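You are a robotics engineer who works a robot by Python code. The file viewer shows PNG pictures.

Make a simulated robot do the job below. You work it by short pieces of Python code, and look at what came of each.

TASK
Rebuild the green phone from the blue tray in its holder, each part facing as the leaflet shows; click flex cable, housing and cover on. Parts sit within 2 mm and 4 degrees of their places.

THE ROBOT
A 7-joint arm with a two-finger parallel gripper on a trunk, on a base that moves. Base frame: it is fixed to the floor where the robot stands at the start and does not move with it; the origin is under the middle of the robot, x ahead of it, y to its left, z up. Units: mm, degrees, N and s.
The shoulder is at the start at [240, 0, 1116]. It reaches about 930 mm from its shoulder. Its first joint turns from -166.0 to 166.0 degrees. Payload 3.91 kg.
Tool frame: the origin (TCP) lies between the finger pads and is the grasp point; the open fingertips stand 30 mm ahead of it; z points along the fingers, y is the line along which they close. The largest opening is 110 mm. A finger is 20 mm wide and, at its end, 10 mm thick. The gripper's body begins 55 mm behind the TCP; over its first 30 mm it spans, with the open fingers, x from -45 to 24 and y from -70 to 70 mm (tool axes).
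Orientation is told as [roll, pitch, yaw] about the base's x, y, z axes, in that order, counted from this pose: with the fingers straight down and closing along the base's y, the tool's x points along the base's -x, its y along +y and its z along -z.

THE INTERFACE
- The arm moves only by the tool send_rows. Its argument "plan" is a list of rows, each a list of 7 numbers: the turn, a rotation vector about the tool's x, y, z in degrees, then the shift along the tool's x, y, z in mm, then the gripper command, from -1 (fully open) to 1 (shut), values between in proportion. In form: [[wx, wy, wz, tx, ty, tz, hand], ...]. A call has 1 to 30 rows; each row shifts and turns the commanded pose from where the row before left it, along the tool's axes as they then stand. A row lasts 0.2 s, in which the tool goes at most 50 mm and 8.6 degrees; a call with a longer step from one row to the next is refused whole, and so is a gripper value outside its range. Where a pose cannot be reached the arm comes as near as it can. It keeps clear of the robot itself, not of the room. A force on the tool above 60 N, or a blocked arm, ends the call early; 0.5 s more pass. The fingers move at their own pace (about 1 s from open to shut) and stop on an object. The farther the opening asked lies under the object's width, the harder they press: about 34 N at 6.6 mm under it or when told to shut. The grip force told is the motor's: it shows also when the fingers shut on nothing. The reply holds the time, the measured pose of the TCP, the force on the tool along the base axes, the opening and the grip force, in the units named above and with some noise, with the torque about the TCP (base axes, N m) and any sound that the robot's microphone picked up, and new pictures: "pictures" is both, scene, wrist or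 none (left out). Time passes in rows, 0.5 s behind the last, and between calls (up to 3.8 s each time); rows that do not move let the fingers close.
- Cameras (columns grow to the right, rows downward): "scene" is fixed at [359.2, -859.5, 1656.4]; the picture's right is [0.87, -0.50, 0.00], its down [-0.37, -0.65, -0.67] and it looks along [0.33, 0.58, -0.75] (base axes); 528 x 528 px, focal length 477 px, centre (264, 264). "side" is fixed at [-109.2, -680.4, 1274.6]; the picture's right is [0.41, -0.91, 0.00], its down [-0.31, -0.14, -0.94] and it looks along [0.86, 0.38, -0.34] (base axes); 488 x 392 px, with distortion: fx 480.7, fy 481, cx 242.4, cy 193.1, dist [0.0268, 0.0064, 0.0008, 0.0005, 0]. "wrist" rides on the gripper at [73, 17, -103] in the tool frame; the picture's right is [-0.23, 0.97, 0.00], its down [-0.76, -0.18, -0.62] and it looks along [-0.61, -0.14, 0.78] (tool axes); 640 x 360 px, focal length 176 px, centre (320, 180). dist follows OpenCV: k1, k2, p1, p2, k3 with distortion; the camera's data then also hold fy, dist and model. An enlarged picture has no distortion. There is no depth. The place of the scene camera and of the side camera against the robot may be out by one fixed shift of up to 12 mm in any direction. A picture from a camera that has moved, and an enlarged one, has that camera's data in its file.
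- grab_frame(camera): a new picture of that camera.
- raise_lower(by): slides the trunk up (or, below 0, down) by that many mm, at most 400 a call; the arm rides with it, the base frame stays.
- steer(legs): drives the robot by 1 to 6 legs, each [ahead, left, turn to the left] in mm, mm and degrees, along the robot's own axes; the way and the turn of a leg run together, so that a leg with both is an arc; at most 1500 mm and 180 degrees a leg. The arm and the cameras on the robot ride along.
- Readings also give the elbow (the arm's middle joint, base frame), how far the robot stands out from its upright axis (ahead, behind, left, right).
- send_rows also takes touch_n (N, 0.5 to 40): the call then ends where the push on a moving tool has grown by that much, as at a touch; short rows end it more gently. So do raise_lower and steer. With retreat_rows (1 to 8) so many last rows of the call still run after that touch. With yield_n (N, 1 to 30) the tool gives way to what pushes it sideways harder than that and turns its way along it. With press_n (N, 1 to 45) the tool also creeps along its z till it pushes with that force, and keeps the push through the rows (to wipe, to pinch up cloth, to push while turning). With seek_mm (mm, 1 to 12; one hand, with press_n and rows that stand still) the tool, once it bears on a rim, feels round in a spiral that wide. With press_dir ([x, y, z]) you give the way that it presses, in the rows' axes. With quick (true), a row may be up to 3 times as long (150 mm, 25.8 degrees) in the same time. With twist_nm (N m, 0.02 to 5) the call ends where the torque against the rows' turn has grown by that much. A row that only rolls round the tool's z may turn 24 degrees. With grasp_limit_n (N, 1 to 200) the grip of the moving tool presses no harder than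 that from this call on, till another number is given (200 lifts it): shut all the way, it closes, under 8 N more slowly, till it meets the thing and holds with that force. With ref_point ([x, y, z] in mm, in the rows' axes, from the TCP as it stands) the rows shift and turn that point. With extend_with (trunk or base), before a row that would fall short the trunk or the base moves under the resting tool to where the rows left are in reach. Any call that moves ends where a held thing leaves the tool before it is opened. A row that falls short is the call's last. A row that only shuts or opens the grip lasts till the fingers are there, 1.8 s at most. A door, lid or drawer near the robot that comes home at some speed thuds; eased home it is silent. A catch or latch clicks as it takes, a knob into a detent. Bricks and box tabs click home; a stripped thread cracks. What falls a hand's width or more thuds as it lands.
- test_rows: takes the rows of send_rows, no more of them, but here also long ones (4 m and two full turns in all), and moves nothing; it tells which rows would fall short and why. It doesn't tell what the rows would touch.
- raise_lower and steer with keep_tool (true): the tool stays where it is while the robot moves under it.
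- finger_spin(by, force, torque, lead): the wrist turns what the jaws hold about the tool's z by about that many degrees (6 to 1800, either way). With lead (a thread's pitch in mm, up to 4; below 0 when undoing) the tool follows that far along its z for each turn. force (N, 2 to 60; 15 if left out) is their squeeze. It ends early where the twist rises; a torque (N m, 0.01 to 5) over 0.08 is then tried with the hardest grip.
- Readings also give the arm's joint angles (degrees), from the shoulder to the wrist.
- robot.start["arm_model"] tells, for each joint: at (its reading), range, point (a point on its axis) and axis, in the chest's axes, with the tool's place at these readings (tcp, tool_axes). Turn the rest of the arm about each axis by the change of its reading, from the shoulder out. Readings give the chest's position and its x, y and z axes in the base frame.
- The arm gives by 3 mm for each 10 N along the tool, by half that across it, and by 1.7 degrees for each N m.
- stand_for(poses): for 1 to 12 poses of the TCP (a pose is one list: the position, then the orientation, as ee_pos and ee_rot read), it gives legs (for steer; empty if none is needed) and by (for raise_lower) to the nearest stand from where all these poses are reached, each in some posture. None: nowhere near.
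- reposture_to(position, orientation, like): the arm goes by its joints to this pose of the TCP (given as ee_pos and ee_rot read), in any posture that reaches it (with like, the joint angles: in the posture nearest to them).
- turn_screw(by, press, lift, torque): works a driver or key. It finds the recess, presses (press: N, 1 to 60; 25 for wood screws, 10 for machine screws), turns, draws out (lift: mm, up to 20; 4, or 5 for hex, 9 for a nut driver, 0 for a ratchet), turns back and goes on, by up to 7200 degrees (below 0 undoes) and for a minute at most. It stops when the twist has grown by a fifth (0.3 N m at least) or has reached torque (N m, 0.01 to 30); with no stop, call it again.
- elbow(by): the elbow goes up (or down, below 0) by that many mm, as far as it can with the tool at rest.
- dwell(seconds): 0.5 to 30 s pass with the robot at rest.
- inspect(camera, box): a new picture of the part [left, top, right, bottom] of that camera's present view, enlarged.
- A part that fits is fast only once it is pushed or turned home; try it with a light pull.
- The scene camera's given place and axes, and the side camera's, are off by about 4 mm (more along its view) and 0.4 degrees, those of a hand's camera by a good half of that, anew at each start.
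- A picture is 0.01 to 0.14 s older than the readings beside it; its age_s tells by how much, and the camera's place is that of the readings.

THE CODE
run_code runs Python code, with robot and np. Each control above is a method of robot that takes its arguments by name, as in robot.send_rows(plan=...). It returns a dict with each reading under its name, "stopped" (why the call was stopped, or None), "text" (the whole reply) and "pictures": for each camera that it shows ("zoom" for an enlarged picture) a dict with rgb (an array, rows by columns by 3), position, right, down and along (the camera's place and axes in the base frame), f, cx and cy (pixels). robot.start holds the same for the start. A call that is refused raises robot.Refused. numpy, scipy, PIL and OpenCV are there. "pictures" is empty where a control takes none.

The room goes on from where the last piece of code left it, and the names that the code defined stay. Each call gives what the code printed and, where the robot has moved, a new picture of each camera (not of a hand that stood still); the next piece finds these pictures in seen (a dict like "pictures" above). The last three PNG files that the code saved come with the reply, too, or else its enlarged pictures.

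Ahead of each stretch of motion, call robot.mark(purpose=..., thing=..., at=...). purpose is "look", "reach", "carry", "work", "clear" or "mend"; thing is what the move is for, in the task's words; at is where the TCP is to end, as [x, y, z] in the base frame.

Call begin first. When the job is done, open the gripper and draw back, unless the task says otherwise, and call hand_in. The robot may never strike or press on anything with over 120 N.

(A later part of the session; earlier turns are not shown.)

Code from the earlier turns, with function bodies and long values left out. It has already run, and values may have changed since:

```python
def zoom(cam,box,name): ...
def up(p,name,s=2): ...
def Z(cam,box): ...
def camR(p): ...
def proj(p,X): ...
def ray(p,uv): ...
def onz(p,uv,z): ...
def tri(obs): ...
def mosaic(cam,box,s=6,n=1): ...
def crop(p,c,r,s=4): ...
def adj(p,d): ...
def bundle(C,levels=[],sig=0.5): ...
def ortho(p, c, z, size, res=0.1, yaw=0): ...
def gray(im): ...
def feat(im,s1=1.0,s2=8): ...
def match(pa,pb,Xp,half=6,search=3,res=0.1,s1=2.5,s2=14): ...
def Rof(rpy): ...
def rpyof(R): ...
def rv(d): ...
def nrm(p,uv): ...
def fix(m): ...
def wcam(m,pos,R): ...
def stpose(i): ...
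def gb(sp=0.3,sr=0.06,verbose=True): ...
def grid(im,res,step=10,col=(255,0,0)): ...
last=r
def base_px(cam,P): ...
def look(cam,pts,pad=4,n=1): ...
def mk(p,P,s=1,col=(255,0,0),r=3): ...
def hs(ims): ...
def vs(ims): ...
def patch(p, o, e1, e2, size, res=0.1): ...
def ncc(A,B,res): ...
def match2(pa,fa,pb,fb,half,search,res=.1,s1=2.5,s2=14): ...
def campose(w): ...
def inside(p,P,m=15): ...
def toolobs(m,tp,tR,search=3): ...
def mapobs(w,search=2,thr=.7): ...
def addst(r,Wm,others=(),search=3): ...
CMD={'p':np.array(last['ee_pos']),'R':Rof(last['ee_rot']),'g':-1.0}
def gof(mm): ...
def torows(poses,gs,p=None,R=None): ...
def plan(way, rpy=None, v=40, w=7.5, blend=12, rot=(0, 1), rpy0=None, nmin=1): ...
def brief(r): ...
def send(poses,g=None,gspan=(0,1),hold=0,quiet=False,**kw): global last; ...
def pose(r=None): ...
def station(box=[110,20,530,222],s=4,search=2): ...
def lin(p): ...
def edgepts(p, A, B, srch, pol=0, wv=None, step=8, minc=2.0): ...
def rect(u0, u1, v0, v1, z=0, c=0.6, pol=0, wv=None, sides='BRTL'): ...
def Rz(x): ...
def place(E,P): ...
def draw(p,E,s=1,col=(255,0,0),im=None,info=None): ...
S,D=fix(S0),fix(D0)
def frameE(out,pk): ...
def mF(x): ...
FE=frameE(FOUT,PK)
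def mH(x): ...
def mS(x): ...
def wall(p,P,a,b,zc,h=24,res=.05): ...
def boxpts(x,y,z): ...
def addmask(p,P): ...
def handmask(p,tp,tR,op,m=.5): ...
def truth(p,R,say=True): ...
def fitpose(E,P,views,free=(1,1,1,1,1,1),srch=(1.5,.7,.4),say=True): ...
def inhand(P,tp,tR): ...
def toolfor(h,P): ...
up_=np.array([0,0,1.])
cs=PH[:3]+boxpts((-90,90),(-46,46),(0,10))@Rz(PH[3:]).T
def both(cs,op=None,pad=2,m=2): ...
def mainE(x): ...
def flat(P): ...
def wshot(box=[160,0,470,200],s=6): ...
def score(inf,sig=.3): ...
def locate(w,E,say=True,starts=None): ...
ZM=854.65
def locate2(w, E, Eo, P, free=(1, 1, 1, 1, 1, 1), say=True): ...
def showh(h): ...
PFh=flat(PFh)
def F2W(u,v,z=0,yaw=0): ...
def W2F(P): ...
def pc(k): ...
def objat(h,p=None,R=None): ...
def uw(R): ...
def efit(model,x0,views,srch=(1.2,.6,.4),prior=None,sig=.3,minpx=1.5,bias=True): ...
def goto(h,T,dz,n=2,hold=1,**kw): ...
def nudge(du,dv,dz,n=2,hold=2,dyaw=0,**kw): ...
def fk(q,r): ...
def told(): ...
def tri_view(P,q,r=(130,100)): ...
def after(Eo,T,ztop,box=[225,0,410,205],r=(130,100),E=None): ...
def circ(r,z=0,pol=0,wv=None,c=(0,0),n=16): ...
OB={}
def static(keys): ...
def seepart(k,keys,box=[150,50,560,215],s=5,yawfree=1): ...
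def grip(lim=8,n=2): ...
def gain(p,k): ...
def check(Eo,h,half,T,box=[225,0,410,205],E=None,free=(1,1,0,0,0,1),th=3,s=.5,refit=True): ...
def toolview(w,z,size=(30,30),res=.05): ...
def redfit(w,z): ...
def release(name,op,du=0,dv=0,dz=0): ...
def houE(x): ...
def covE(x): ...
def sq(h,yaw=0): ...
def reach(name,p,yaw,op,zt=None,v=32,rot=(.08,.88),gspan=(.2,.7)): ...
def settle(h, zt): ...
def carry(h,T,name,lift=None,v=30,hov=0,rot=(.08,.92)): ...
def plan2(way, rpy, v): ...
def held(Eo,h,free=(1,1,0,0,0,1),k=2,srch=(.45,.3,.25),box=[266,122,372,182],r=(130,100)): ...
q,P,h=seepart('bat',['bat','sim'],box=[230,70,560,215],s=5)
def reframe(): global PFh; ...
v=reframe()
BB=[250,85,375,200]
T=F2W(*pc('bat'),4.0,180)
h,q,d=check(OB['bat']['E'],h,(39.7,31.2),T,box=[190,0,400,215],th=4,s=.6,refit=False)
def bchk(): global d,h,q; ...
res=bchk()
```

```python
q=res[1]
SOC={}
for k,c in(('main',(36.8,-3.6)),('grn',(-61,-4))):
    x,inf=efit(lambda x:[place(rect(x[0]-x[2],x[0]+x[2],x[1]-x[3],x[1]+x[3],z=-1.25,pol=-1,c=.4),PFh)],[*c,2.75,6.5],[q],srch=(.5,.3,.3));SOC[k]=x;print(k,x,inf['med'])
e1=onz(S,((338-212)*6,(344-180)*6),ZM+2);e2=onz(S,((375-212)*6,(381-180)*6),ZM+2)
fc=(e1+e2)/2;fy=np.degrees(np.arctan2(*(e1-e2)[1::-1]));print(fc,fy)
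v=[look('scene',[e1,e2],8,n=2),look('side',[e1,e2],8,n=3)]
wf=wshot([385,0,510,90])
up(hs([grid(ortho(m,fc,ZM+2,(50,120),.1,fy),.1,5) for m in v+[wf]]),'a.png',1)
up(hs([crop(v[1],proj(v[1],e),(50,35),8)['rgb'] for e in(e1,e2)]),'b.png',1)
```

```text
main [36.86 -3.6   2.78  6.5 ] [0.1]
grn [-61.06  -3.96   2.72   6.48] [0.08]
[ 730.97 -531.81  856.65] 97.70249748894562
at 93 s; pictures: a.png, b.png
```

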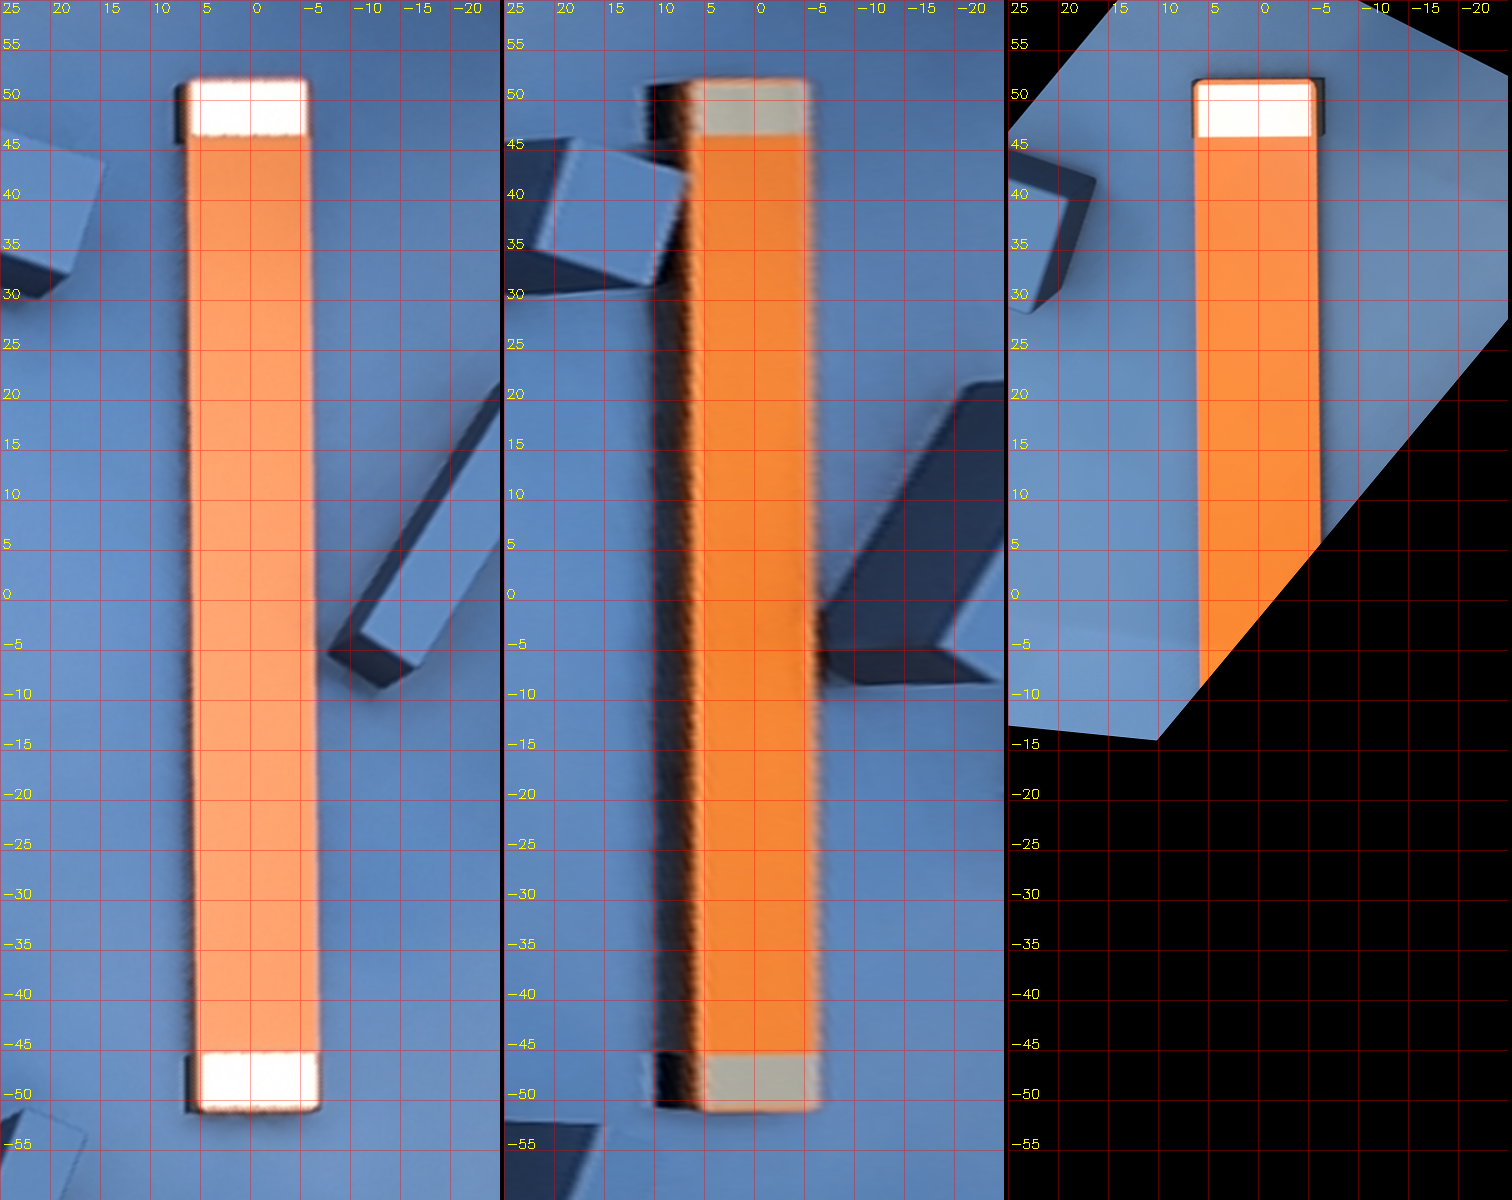

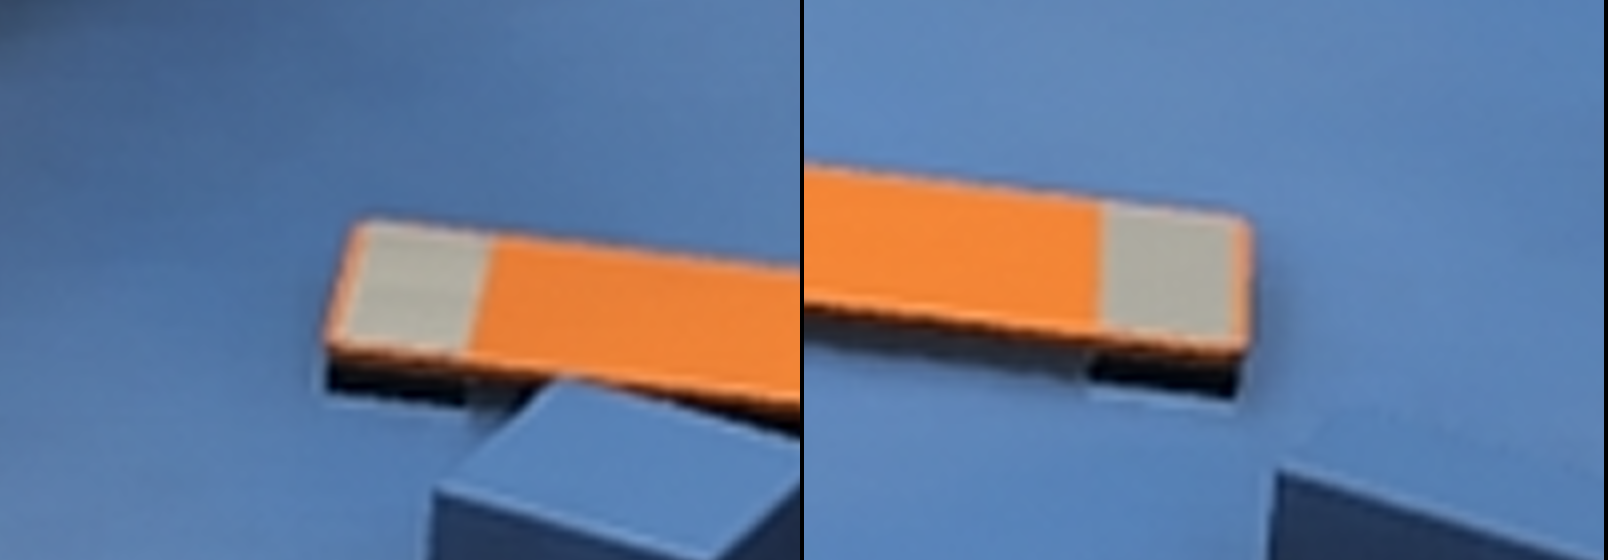

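```python
def flexE(x): return rect(-x[0],x[0],-x[1],x[1],c=1,pol=1,wv=(1,0,0))+rect(-x[2],x[2],-5.5,5.5,c=.3,pol=-1,wv=(0,0,1),sides='BT')
x,inf=efit(lambda x:[place(flexE(x[4:]),np.r_[x[:3],0,0,x[3]])]*3,np.r_[fc+Rz([0,0,fy])@[.5,-.2,0],fy+.55,51.7,6.1,45.8],v+[wf],srch=(.8,.5,.4),prior=[2,2,.5,5,1,1,1]);print(x,inf['n'],inf['med'],x[2]-ZM)
OB['flex']=dict(P=np.r_[x[:3],0,0,x[3]],x=x[4:],E=flexE(x[4:]))
P=OB['flex']['P'];gp=P[:3]+Rz(P[3:])@[-23,0,0]
def reach(name,p,yaw,op,zt=None,v=32,gspan=(.2,.7)):
    p=np.array(p,float);p0=CMD['p'];zt=max(p0[2],p[2],PFh[2]+30)+16 if zt is None else zt
    ps=plan2([np.r_[p0[:2],zt+2],np.r_[p[:2],zt],p],[0,0,yaw],v)
    t=robot.test_rows(plan=torows(ps[:30],[0]*30))['text'];print(len(ps),t);assert t.startswith('every row')
    robot.mark(purpose='reach',thing=name,at=p.round(1).tolist())
    return send(ps,gof(op),gspan=gspan,hold=1)
reach('flex cable',[gp[0],gp[1],ZM+30+9.5],P[5],19)
q,P,h=seepart('flex',['flex','sim'],box=[250,70,640,240],s=5)
```

```text
[ 731.11 -531.31  856.6    98.3    51.57    6.13   45.83] [92, 85, 173] [0.39, 0.22, 0.04] 1.94989778541958
14 every row is in reach
t 96.2 pos [734.7, -555.4, 892.8] rot [0.3, 0.0, 98.4] err [ 0.27 -1.33 -1.35] F [0.9, 0.0, -0.2] T [-0.04, 0.0, 0.0] open 30.2 gf 0.1 stop None {"joints allow a turn about the tool's z of": [160.0, -190.0]}
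loc [171] 167 [0.08] sd [0.03 0.04 0.06 0.08 0.04 0.01]
true [ 735.78 -553.85  893.1 ] [ 0.17  0.13 98.35] vs cmd [ 1.35  0.22 -1.05] [0.17 0.13 0.05] vs ee [1.08 1.55 0.3 ] [-0.13  0.13 -0.05]
pose [ 731.11 -531.31  856.6     0.     -0.     98.3 ] [110] [0.05] sd [0.01 0.02 0.   0.   0.   0.01]
moved [ 0.    0.   -0.    0.   -0.   -0.01]
in hand [-23.06   1.24  36.45] [-0.17 -0.13 -0.06]
told [-1.06 -1.54  0.36  0.04 -0.22  0.08]
at 96 s; pictures: scene, wrist, side, a.png
```

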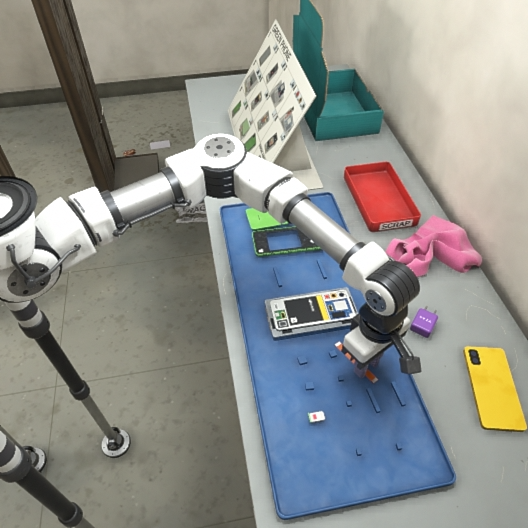

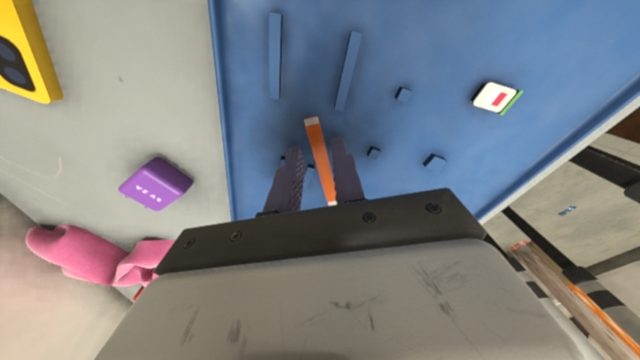

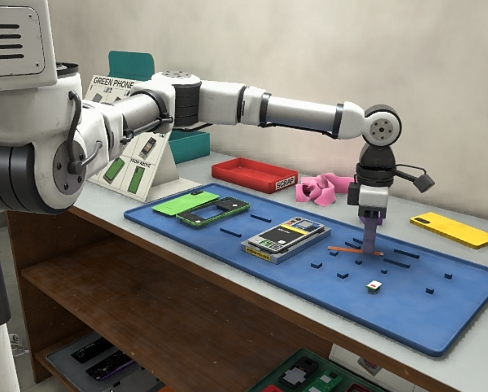

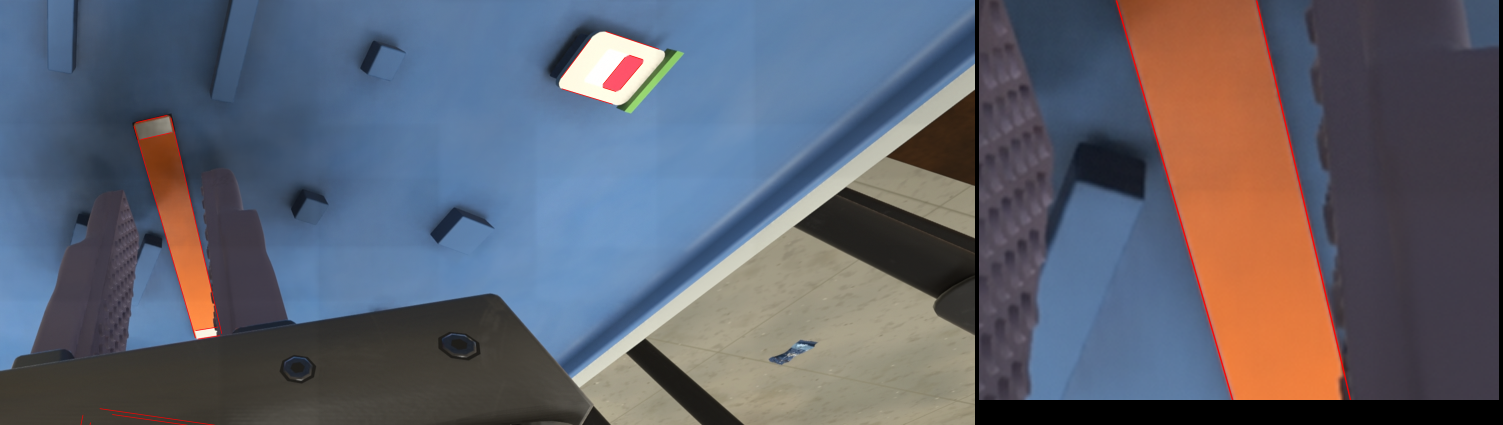

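```python
p=CMD['p']+CMD['R']@(h[0]-[-22.8,.2,28.6])
send(plan([p],uw(CMD['R']),v=3),hold=2)
q,P,h=seepart('flex',['flex','sim'],box=[250,60,560,215],s=5)
```

```text
t 97.8 pos [734.2, -555.4, 885.7] rot [0.3, 0.0, 98.4] err [-0.49 -1.64  0.45] F [-1.2, 0.1, 0.2] T [-0.01, 0.0, -0.01] open 20.8 gf 0.2 stop None {'mean force': [-0.25, 0.03, 0.1], "joints allow a turn about the tool's z of": [160.0, -170.0]}
loc [148] 145 [0.1] sd [0.02 0.03 0.06 0.07 0.04 0.01]
true [ 735.76 -553.84  885.84] [ 0.19  0.14 98.36] vs cmd [ 1.07 -0.08  0.59] [0.02 0.01 0.01] vs ee [1.56 1.56 0.14] [-0.11  0.14 -0.04]
pose [ 731.11 -531.31  856.6     0.     -0.     98.3 ] [85] [0.05] sd [0.01 0.02 0.   0.   0.   0.02]
moved [ 0.  0. -0.  0. -0.  0.]
in hand [-23.04   1.23  29.18] [-0.19 -0.14 -0.06]
told [-1.11 -2.02 -0.37  0.1  -0.26  0.01]
at 98 s; pictures: scene, wrist, side, a.png
```

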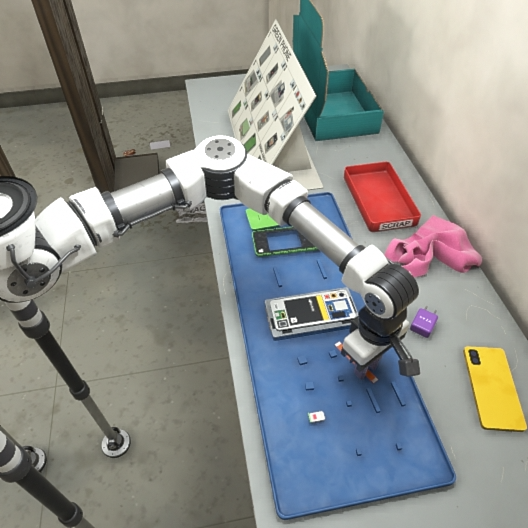

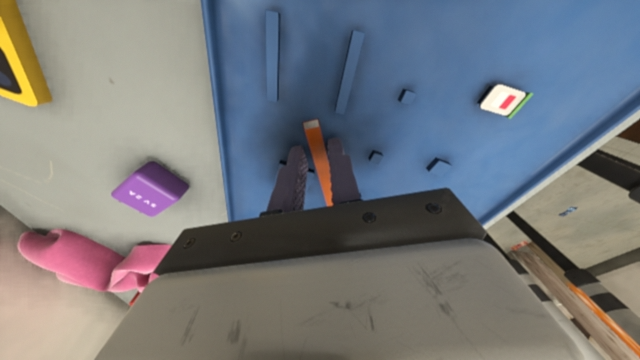

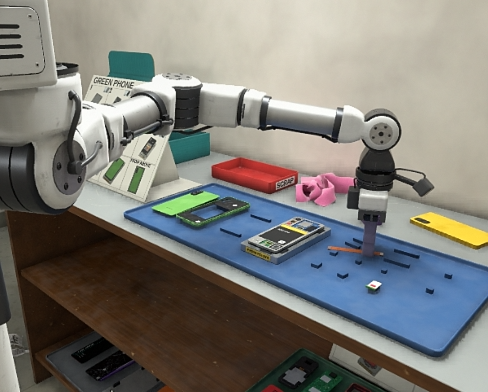

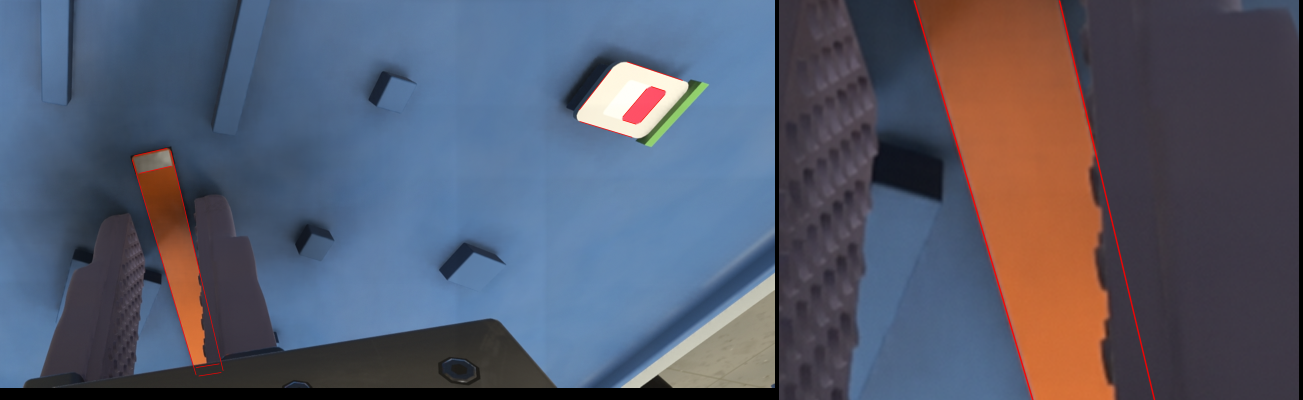

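```python
p=CMD['p']+CMD['R']@(h[0]-[-23,.4,28.45])
send([(p,CMD['R'])],hold=2)
q,P,h=seepart('flex',['flex','sim'],box=[250,60,560,215],s=5)
if h[0][2]<28.95 and abs(h[0][1]-.2)<1.2:
    grip(7)
    FB=[266,105,372,212]
    h,im=held(OB['flex']['E'],sq(h),(1,1,0,0,0,1),k=1.5,box=FB,r=(250,350));up(im,'a.png',2)
```

```text
t 98.5 pos [734.1, -554.4, 885.6] rot [0.3, 0.0, 98.4] err [-0.83 -0.47  0.49] F [-0.2, 0.7, 0.3] T [-0.03, -0.01, 0.05] open 20.8 gf 0.1 stop None {'mean force': [-0.48, 0.15, 0.02], "joints allow a turn about the tool's z of": [170.0, -170.0]}
loc [152] 144 [0.11] sd [0.02 0.03 0.05 0.07 0.04 0.01]
true [ 734.41 -554.22  884.88] [ 0.16  0.15 98.36] vs cmd [-0.52 -0.29 -0.22] [-0.03  0.01  0.  ] vs ee [ 0.31  0.18 -0.72] [-0.14  0.15 -0.04]
pose [ 731.11 -531.31  856.6     0.     -0.     98.3 ] [89] [0.06] sd [0.01 0.02 0.   0.   0.   0.02]
moved [ 0.  0. -0.  0. -0. -0.]
in hand [-23.22  -0.14  28.22] [-0.16 -0.15 -0.06]
told [-0.72 -1.63 -0.49  0.07 -0.27 -0.03]
t 99.9 pos [734.1, -554.4, 885.6] rot [0.3, 0.0, 98.4] err [-0.31 -0.18  0.72] F [0.0, 0.4, -0.6] T [-0.02, -0.04, 0.01] open 11.1 gf 13.3 stop None {'mean force': [-0.1, 0.03, -0.22], "joints allow a turn about the tool's z of": [170.0, -170.0]}
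63 [63] [0.07] in hand [-23.26   0.3   28.22] [-0.16 -0.15  0.11]
at 100 s; pictures: scene, wrist, side, a.png
```

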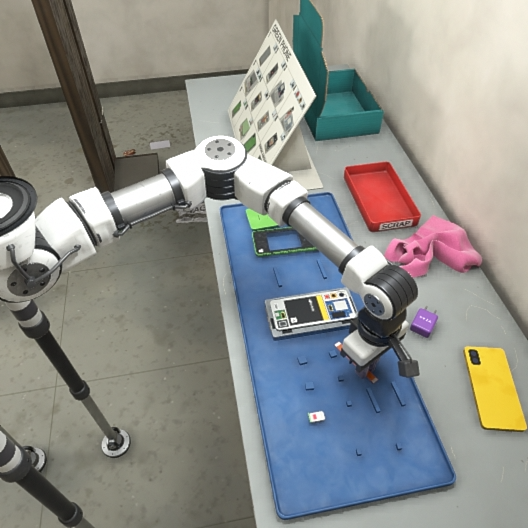

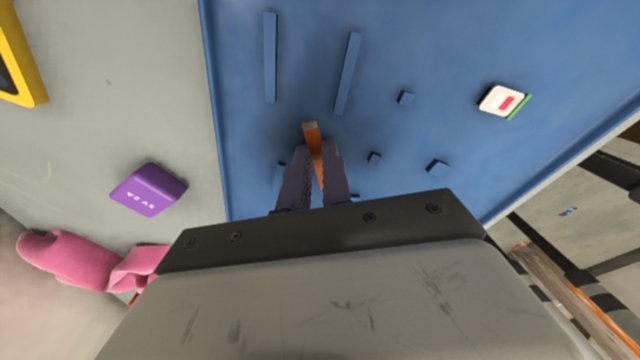

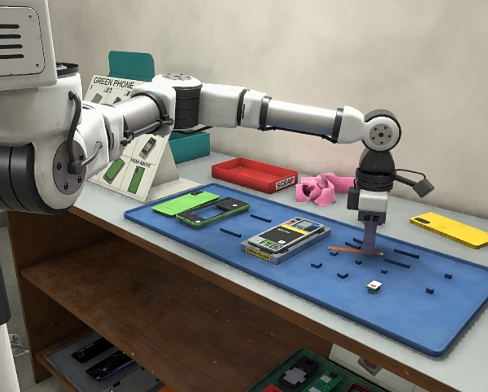

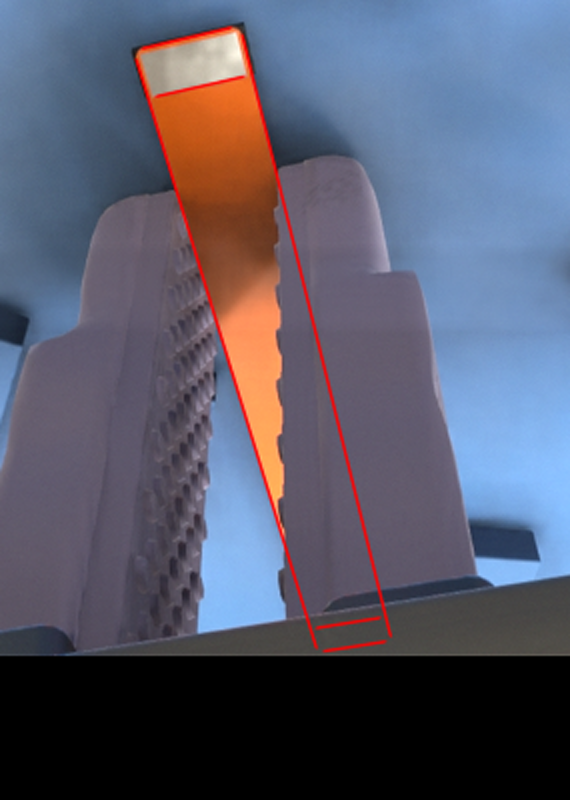

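```python
T=F2W(-12.1,-3.78,1.65,180.15)
carry(h,T,'flex cable onto its two sockets',hov=3.5)
def fchk():
    global h,q,d
    h,im=held(OB['flex']['E'],h,(1,1,0,0,0,1),k=1.5,box=FB,r=(250,350))
    h,q,d=check(OB['flex']['E'],h,(51.6,6.6),T,box=[190,0,400,215],th=2,s=.6,refit=False)
    v=both(cs);Pv=fitpose(OB['flex']['E'],objat(h),v,(1,1,1,.3,1,1),srch=(1,.6,.4));e=W2F(Pv)-W2F(T);e[5]=(e[5]+180)%360-180;print('fixed cams',e)
    up(hs([crop(m,proj(m,T[:3]),(200,130),2.2)['rgb'] for m in v]),'b.png',1)
fchk()
```

```text
14 every row is in reach
t 103.0 pos [725.5, -407.4, 910.3] rot [-0.2, 0.0, 161.4] err [-2.18 -1.37  0.87] F [-0.2, -0.2, 0.7] T [-0.03, 0.0, -0.05] open 11.1 gf 13.7 stop None {"joints allow a turn about the tool's z of": [220.0, -120.0]}
58 [62] [0.11] in hand [-23.25   0.3   28.22] [-0.16 -0.15  0.13]
loc [615] 517 [0.14] sd [0.02 0.02 0.02 0.03 0.03 0.01]
true [ 726.72 -406.16  911.06] [ -0.12   0.12 161.4 ] vs cmd [-0.96 -0.14  1.63] [-0.28 -0.03  0.17] vs ee [1.22 1.24 0.76] [0.08 0.12 0.  ]
OFF [-0.86 -0.37  5.14 -0.28 -0.03  0.18] told [ 1.2  -1.41 -0.75 -0.09 -0.    0.04]
pose [ 704.28 -399.06  882.49   -0.98    0.31  161.33] [39, 34] [0.16, 0.13] sd [0.07 0.13 0.13 0.2  0.2  0.22]
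fixed cams [-1.21 -0.55  4.84 -0.98  0.31 -0.02]
at 103 s; pictures: scene, wrist, side, a.png, b.png
```

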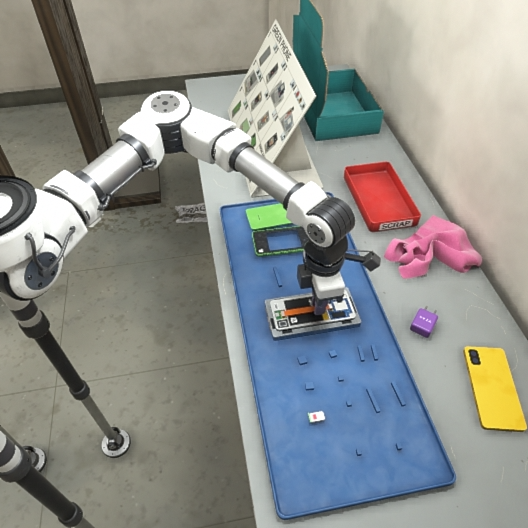

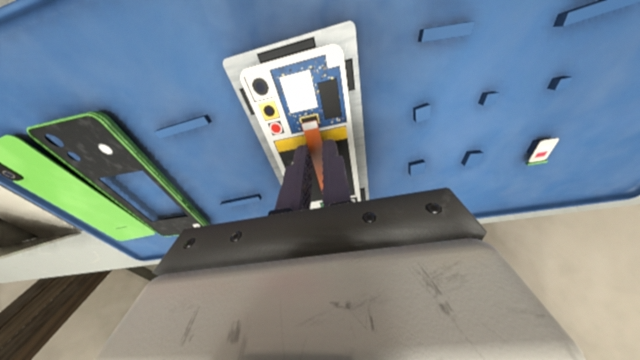

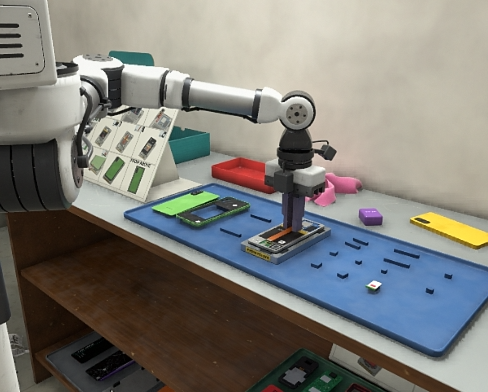

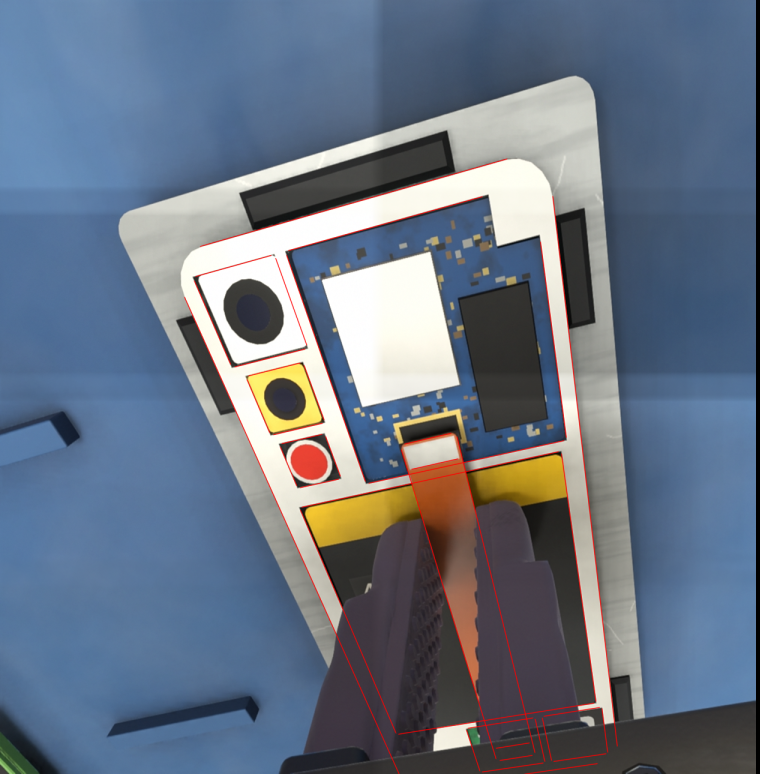

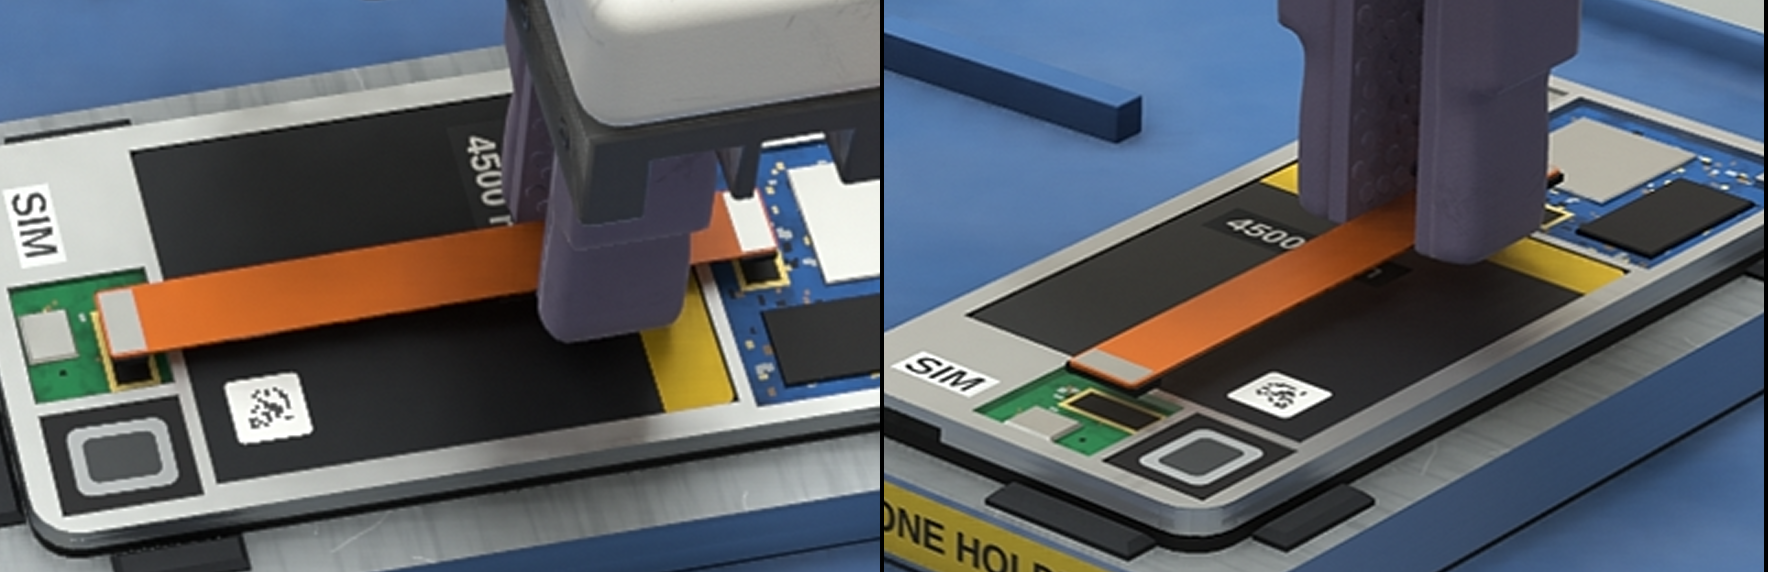

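```python
nudge(1.0,.4,-5.1,n=4,hold=2)
fchk()
```

```text
t 104.3 pos [726.9, -406.6, 904.1] rot [-0.2, 0.0, 161.3] err [-0.9  -0.49 -1.86] F [-0.4, 0.1, -0.3] T [0.0, 0.03, 0.0] open 11.1 gf 13.8 stop None {'mean force': [-0.64, 0.65, 1.1], "joints allow a turn about the tool's z of": [220.0, -120.0]}
56 [61] [0.16] in hand [-23.23   0.3   28.22] [-0.16 -0.15  0.12]
loc [624] 535 [0.15] sd [0.01 0.01 0.02 0.03 0.02 0.01]
true [ 727.68 -405.82  905.84] [ -0.13   0.12 161.31] vs cmd [-0.11  0.29 -0.11] [-0.01 -0.   -0.1 ] vs ee [0.78 0.78 1.74] [0.07 0.12 0.01]
OFF [-0.05  0.31 -0.07 -0.28 -0.03  0.08] told [-0.05 -0.82 -0.77 -0.02  0.01  0.11]
pose [ 705.35 -398.66  877.32   -0.58    0.44  161.15] [38, 32] [0.11, 0.08] sd [0.07 0.14 0.14 0.19 0.21 0.23]
fixed cams [-0.33  0.17 -0.33 -0.58  0.44 -0.2 ]
at 104 s; pictures: scene, wrist, side, a.png, b.png
```

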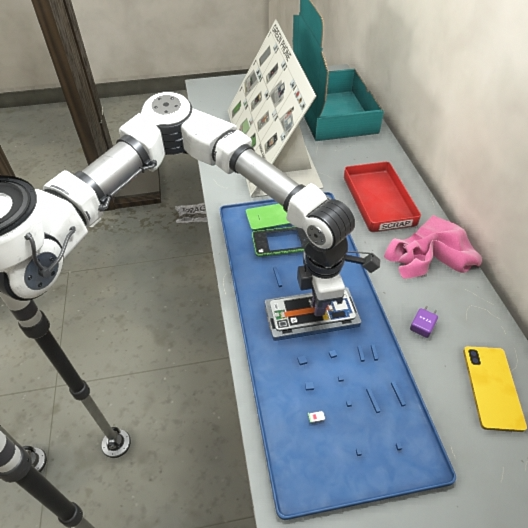

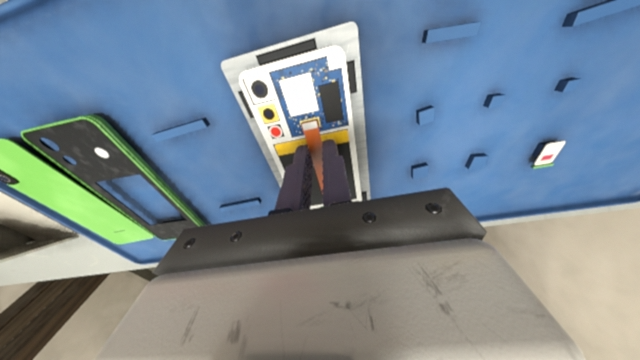

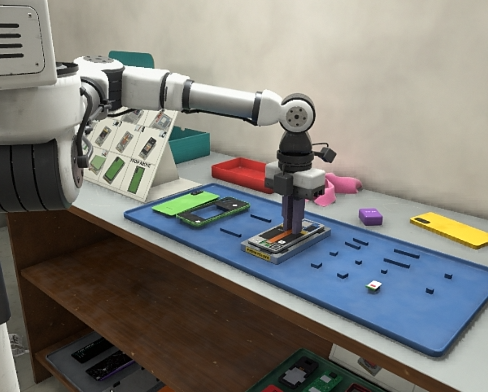

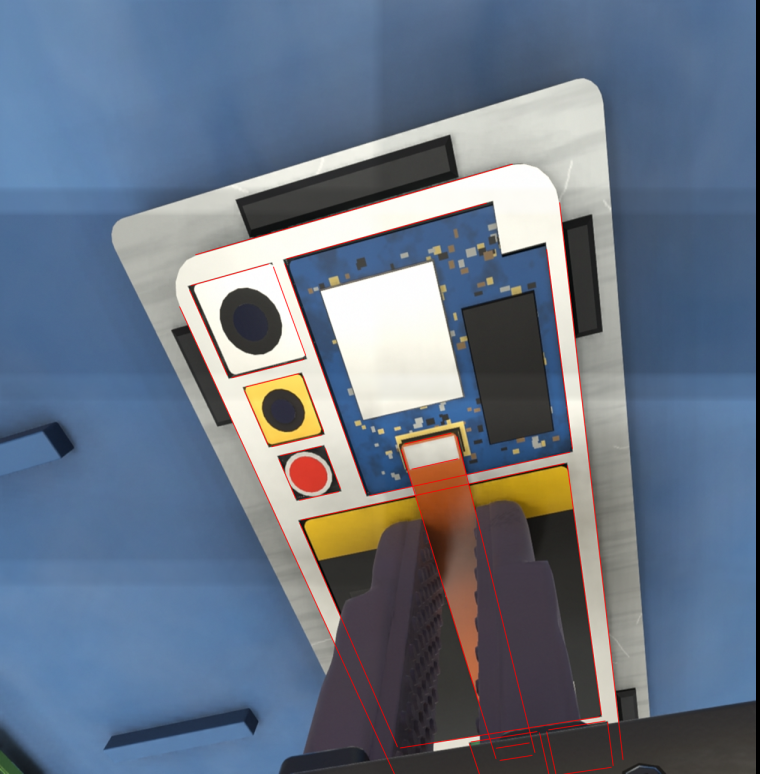

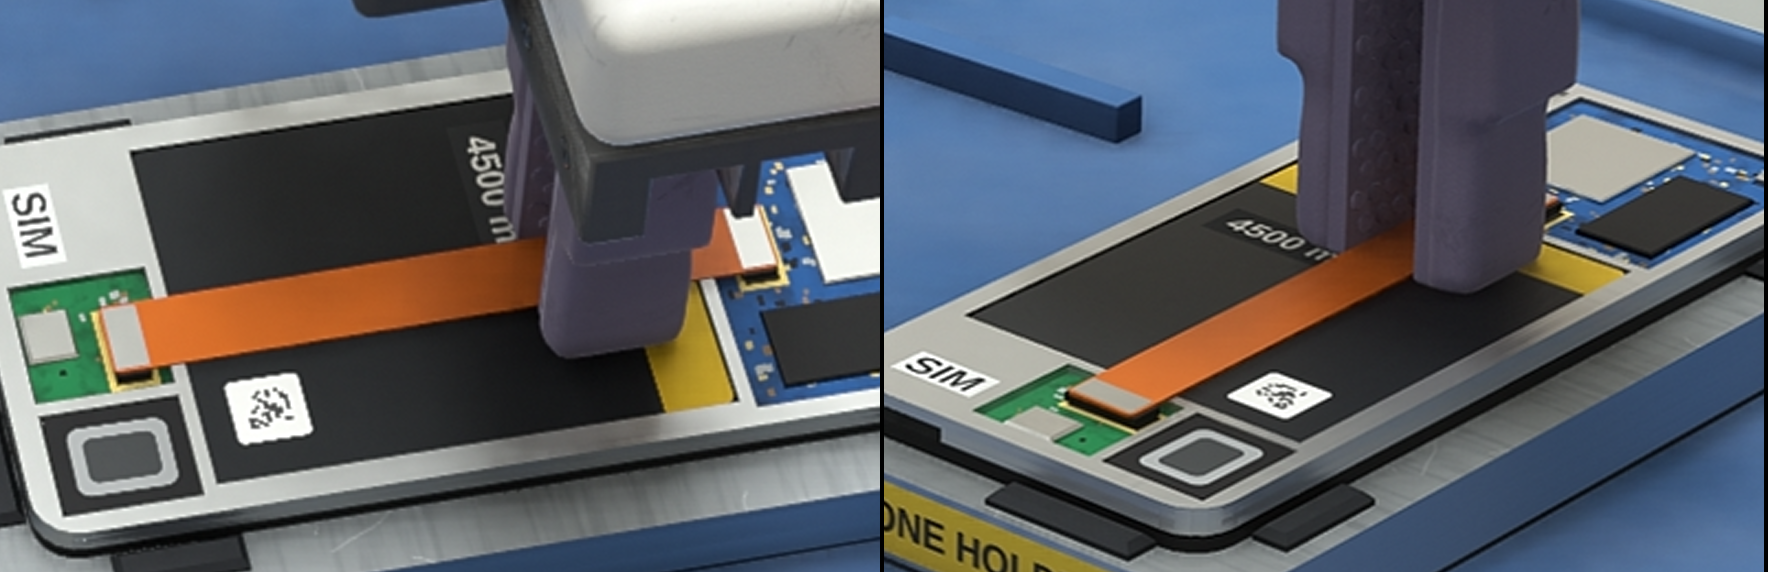

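```python
release('flex cable',17)
def flexsee(ztop=.7,show=True):
    q=locate(wshot([190,0,400,215]),place(FE,PFh));truth(q['tp'],q['tR'])
    v=both(cs);T2=F2W(-12.1,-3.78,ztop,180.15)
    Pv=fitpose(OB['flex']['E'],T2,[q]+v,(1,1,1,.3,1,1),srch=(1,.6,.4));e=W2F(Pv)-W2F(T2);e[5]=(e[5]+180)%360-180;print('flex off',e,'top',round(Pv[2]-PFh[2],2))
    up(hs([crop(m,proj(m,T2[:3]),(200,130),2.2)['rgb'] for m in v]),'b.png',1);return Pv
Pv=flexsee()
```

```text
t 105.3 pos [727.0, -406.3, 904.1] rot [-0.1, -0.1, 161.3] err [-0.68 -0.48 -1.74] F [0.4, 1.1, 3.3] T [-0.01, 0.02, 0.01] open 17.2 gf 0.0 stop None {'mean force': [0.32, 0.49, 2.27], "joints allow a turn about the tool's z of": [220.0, -120.0]}
loc [592] 490 [0.15] sd [0.01 0.02 0.02 0.03 0.03 0.01]
true [ 727.84 -405.34  905.84] [ -0.07   0.1  161.28] vs cmd [ 0.15  0.48 -0.  ] [ 0.06 -0.02 -0.03] vs ee [0.84 0.96 1.74] [ 0.03  0.2  -0.02]
pose [ 705.73 -398.55  877.43   -0.32    0.1   162.17] [92, 38, 35] [0.1, 0.34, 0.16] sd [0.03 0.02 0.04 0.2  0.08 0.02]
flex off [ 0.    0.39  0.74 -0.32  0.1   0.83] top 1.44
at 105 s; pictures: scene, wrist, side, b.png
```

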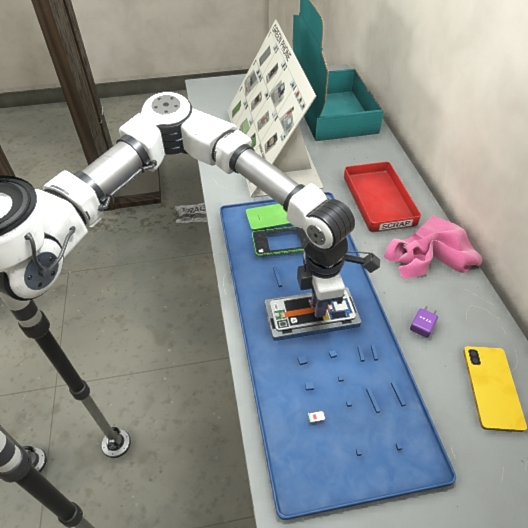

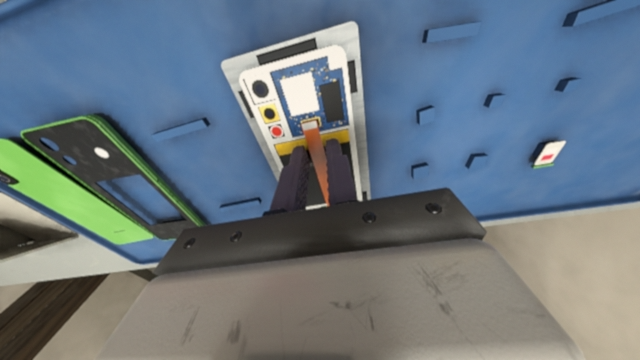

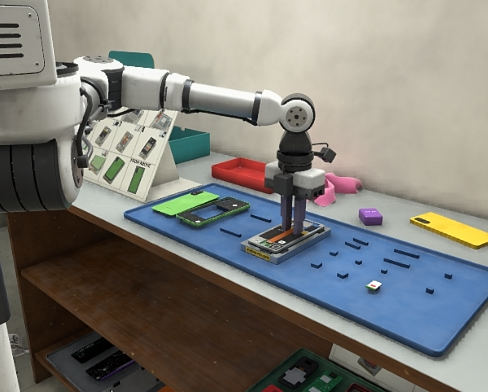

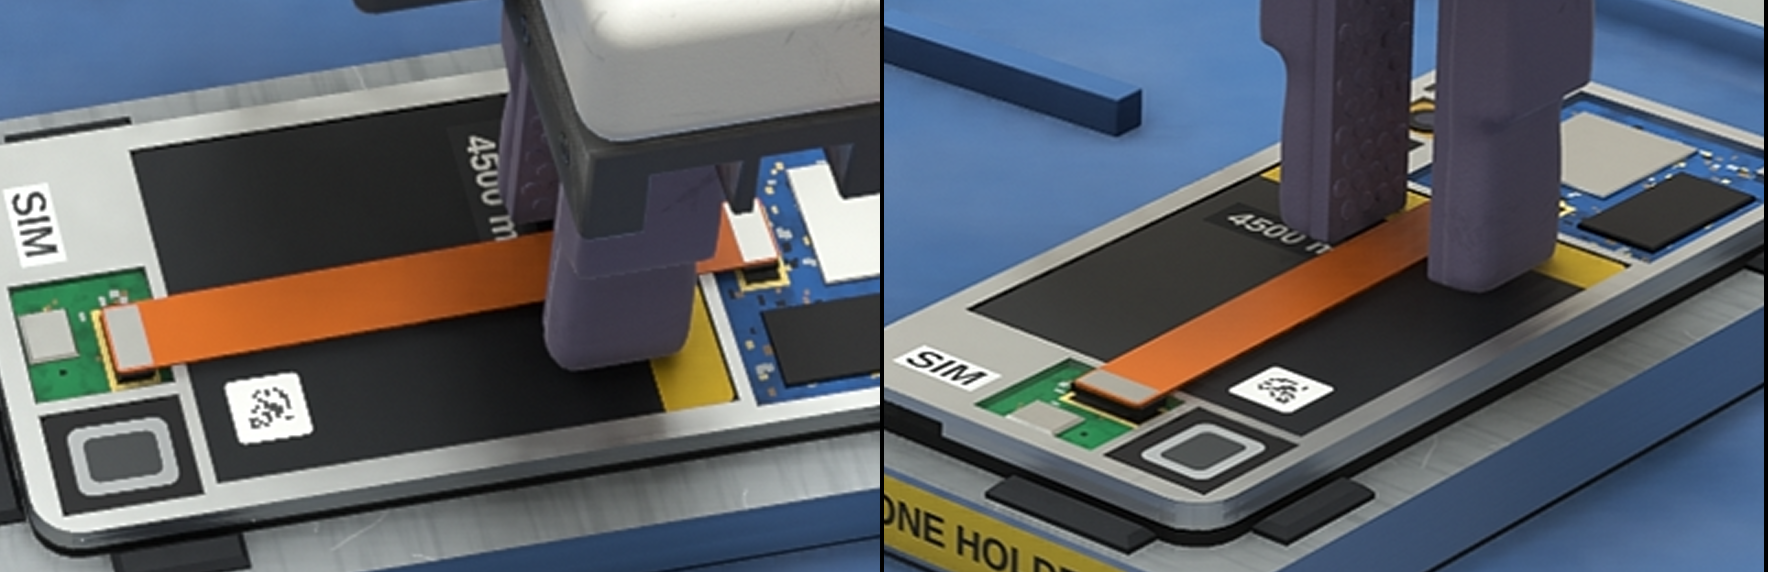

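```python
CMD['p'][2]-=.5
pt=F2W(-12.1,-3.5,30+1.44)[:3]
robot.mark(purpose='work',thing='press the flex cable till it clicks',at=(pt-[0,0,.8]).round(1).tolist())
ps=plan([CMD['p']+11*up_,pt+9*up_,pt+4*up_],[0,0,161.2],v=8,blend=3)
send(ps,[gof(17)]*3+[1.]*(len(ps)-2),hold=1,grasp_limit_n=20)
Pv=flexsee(1.4);print(W2F(np.r_[CMD['p'],0,0,0])[:3]-[0,0,30])
```

```text
t 107.0 pos [705.8, -400.4, 910.6] rot [-0.2, 0.1, 161.3] err [ 0.11 -1.74 -0.83] F [0.0, 0.3, 0.0] T [0.0, 0.0, -0.02] open 0.0 gf 3.5 stop None {"joints allow a turn about the tool's z of": [220.0, -120.0]}
loc [821] 674 [0.14] sd [0.01 0.02 0.02 0.02 0.02 0.  ]
true [ 705.94 -399.34  912.11] [ -0.12   0.35 161.24] vs cmd [ 0.25 -0.68  0.68] [-0.12  0.35  0.04] vs ee [0.14 1.06 1.51] [ 0.08  0.25 -0.06]
pose [ 705.76 -398.6   877.47   -0.45    0.1   162.21] [89, 40, 38] [0.07, 0.35, 0.28] sd [0.01 0.02 0.03 0.2  0.06 0.03]
flex off [ 0.05  0.36  0.07 -0.45  0.1   0.87] top 1.47
[-11.64  -4.06   6.12]
at 107 s; pictures: scene, wrist, side, b.png
```

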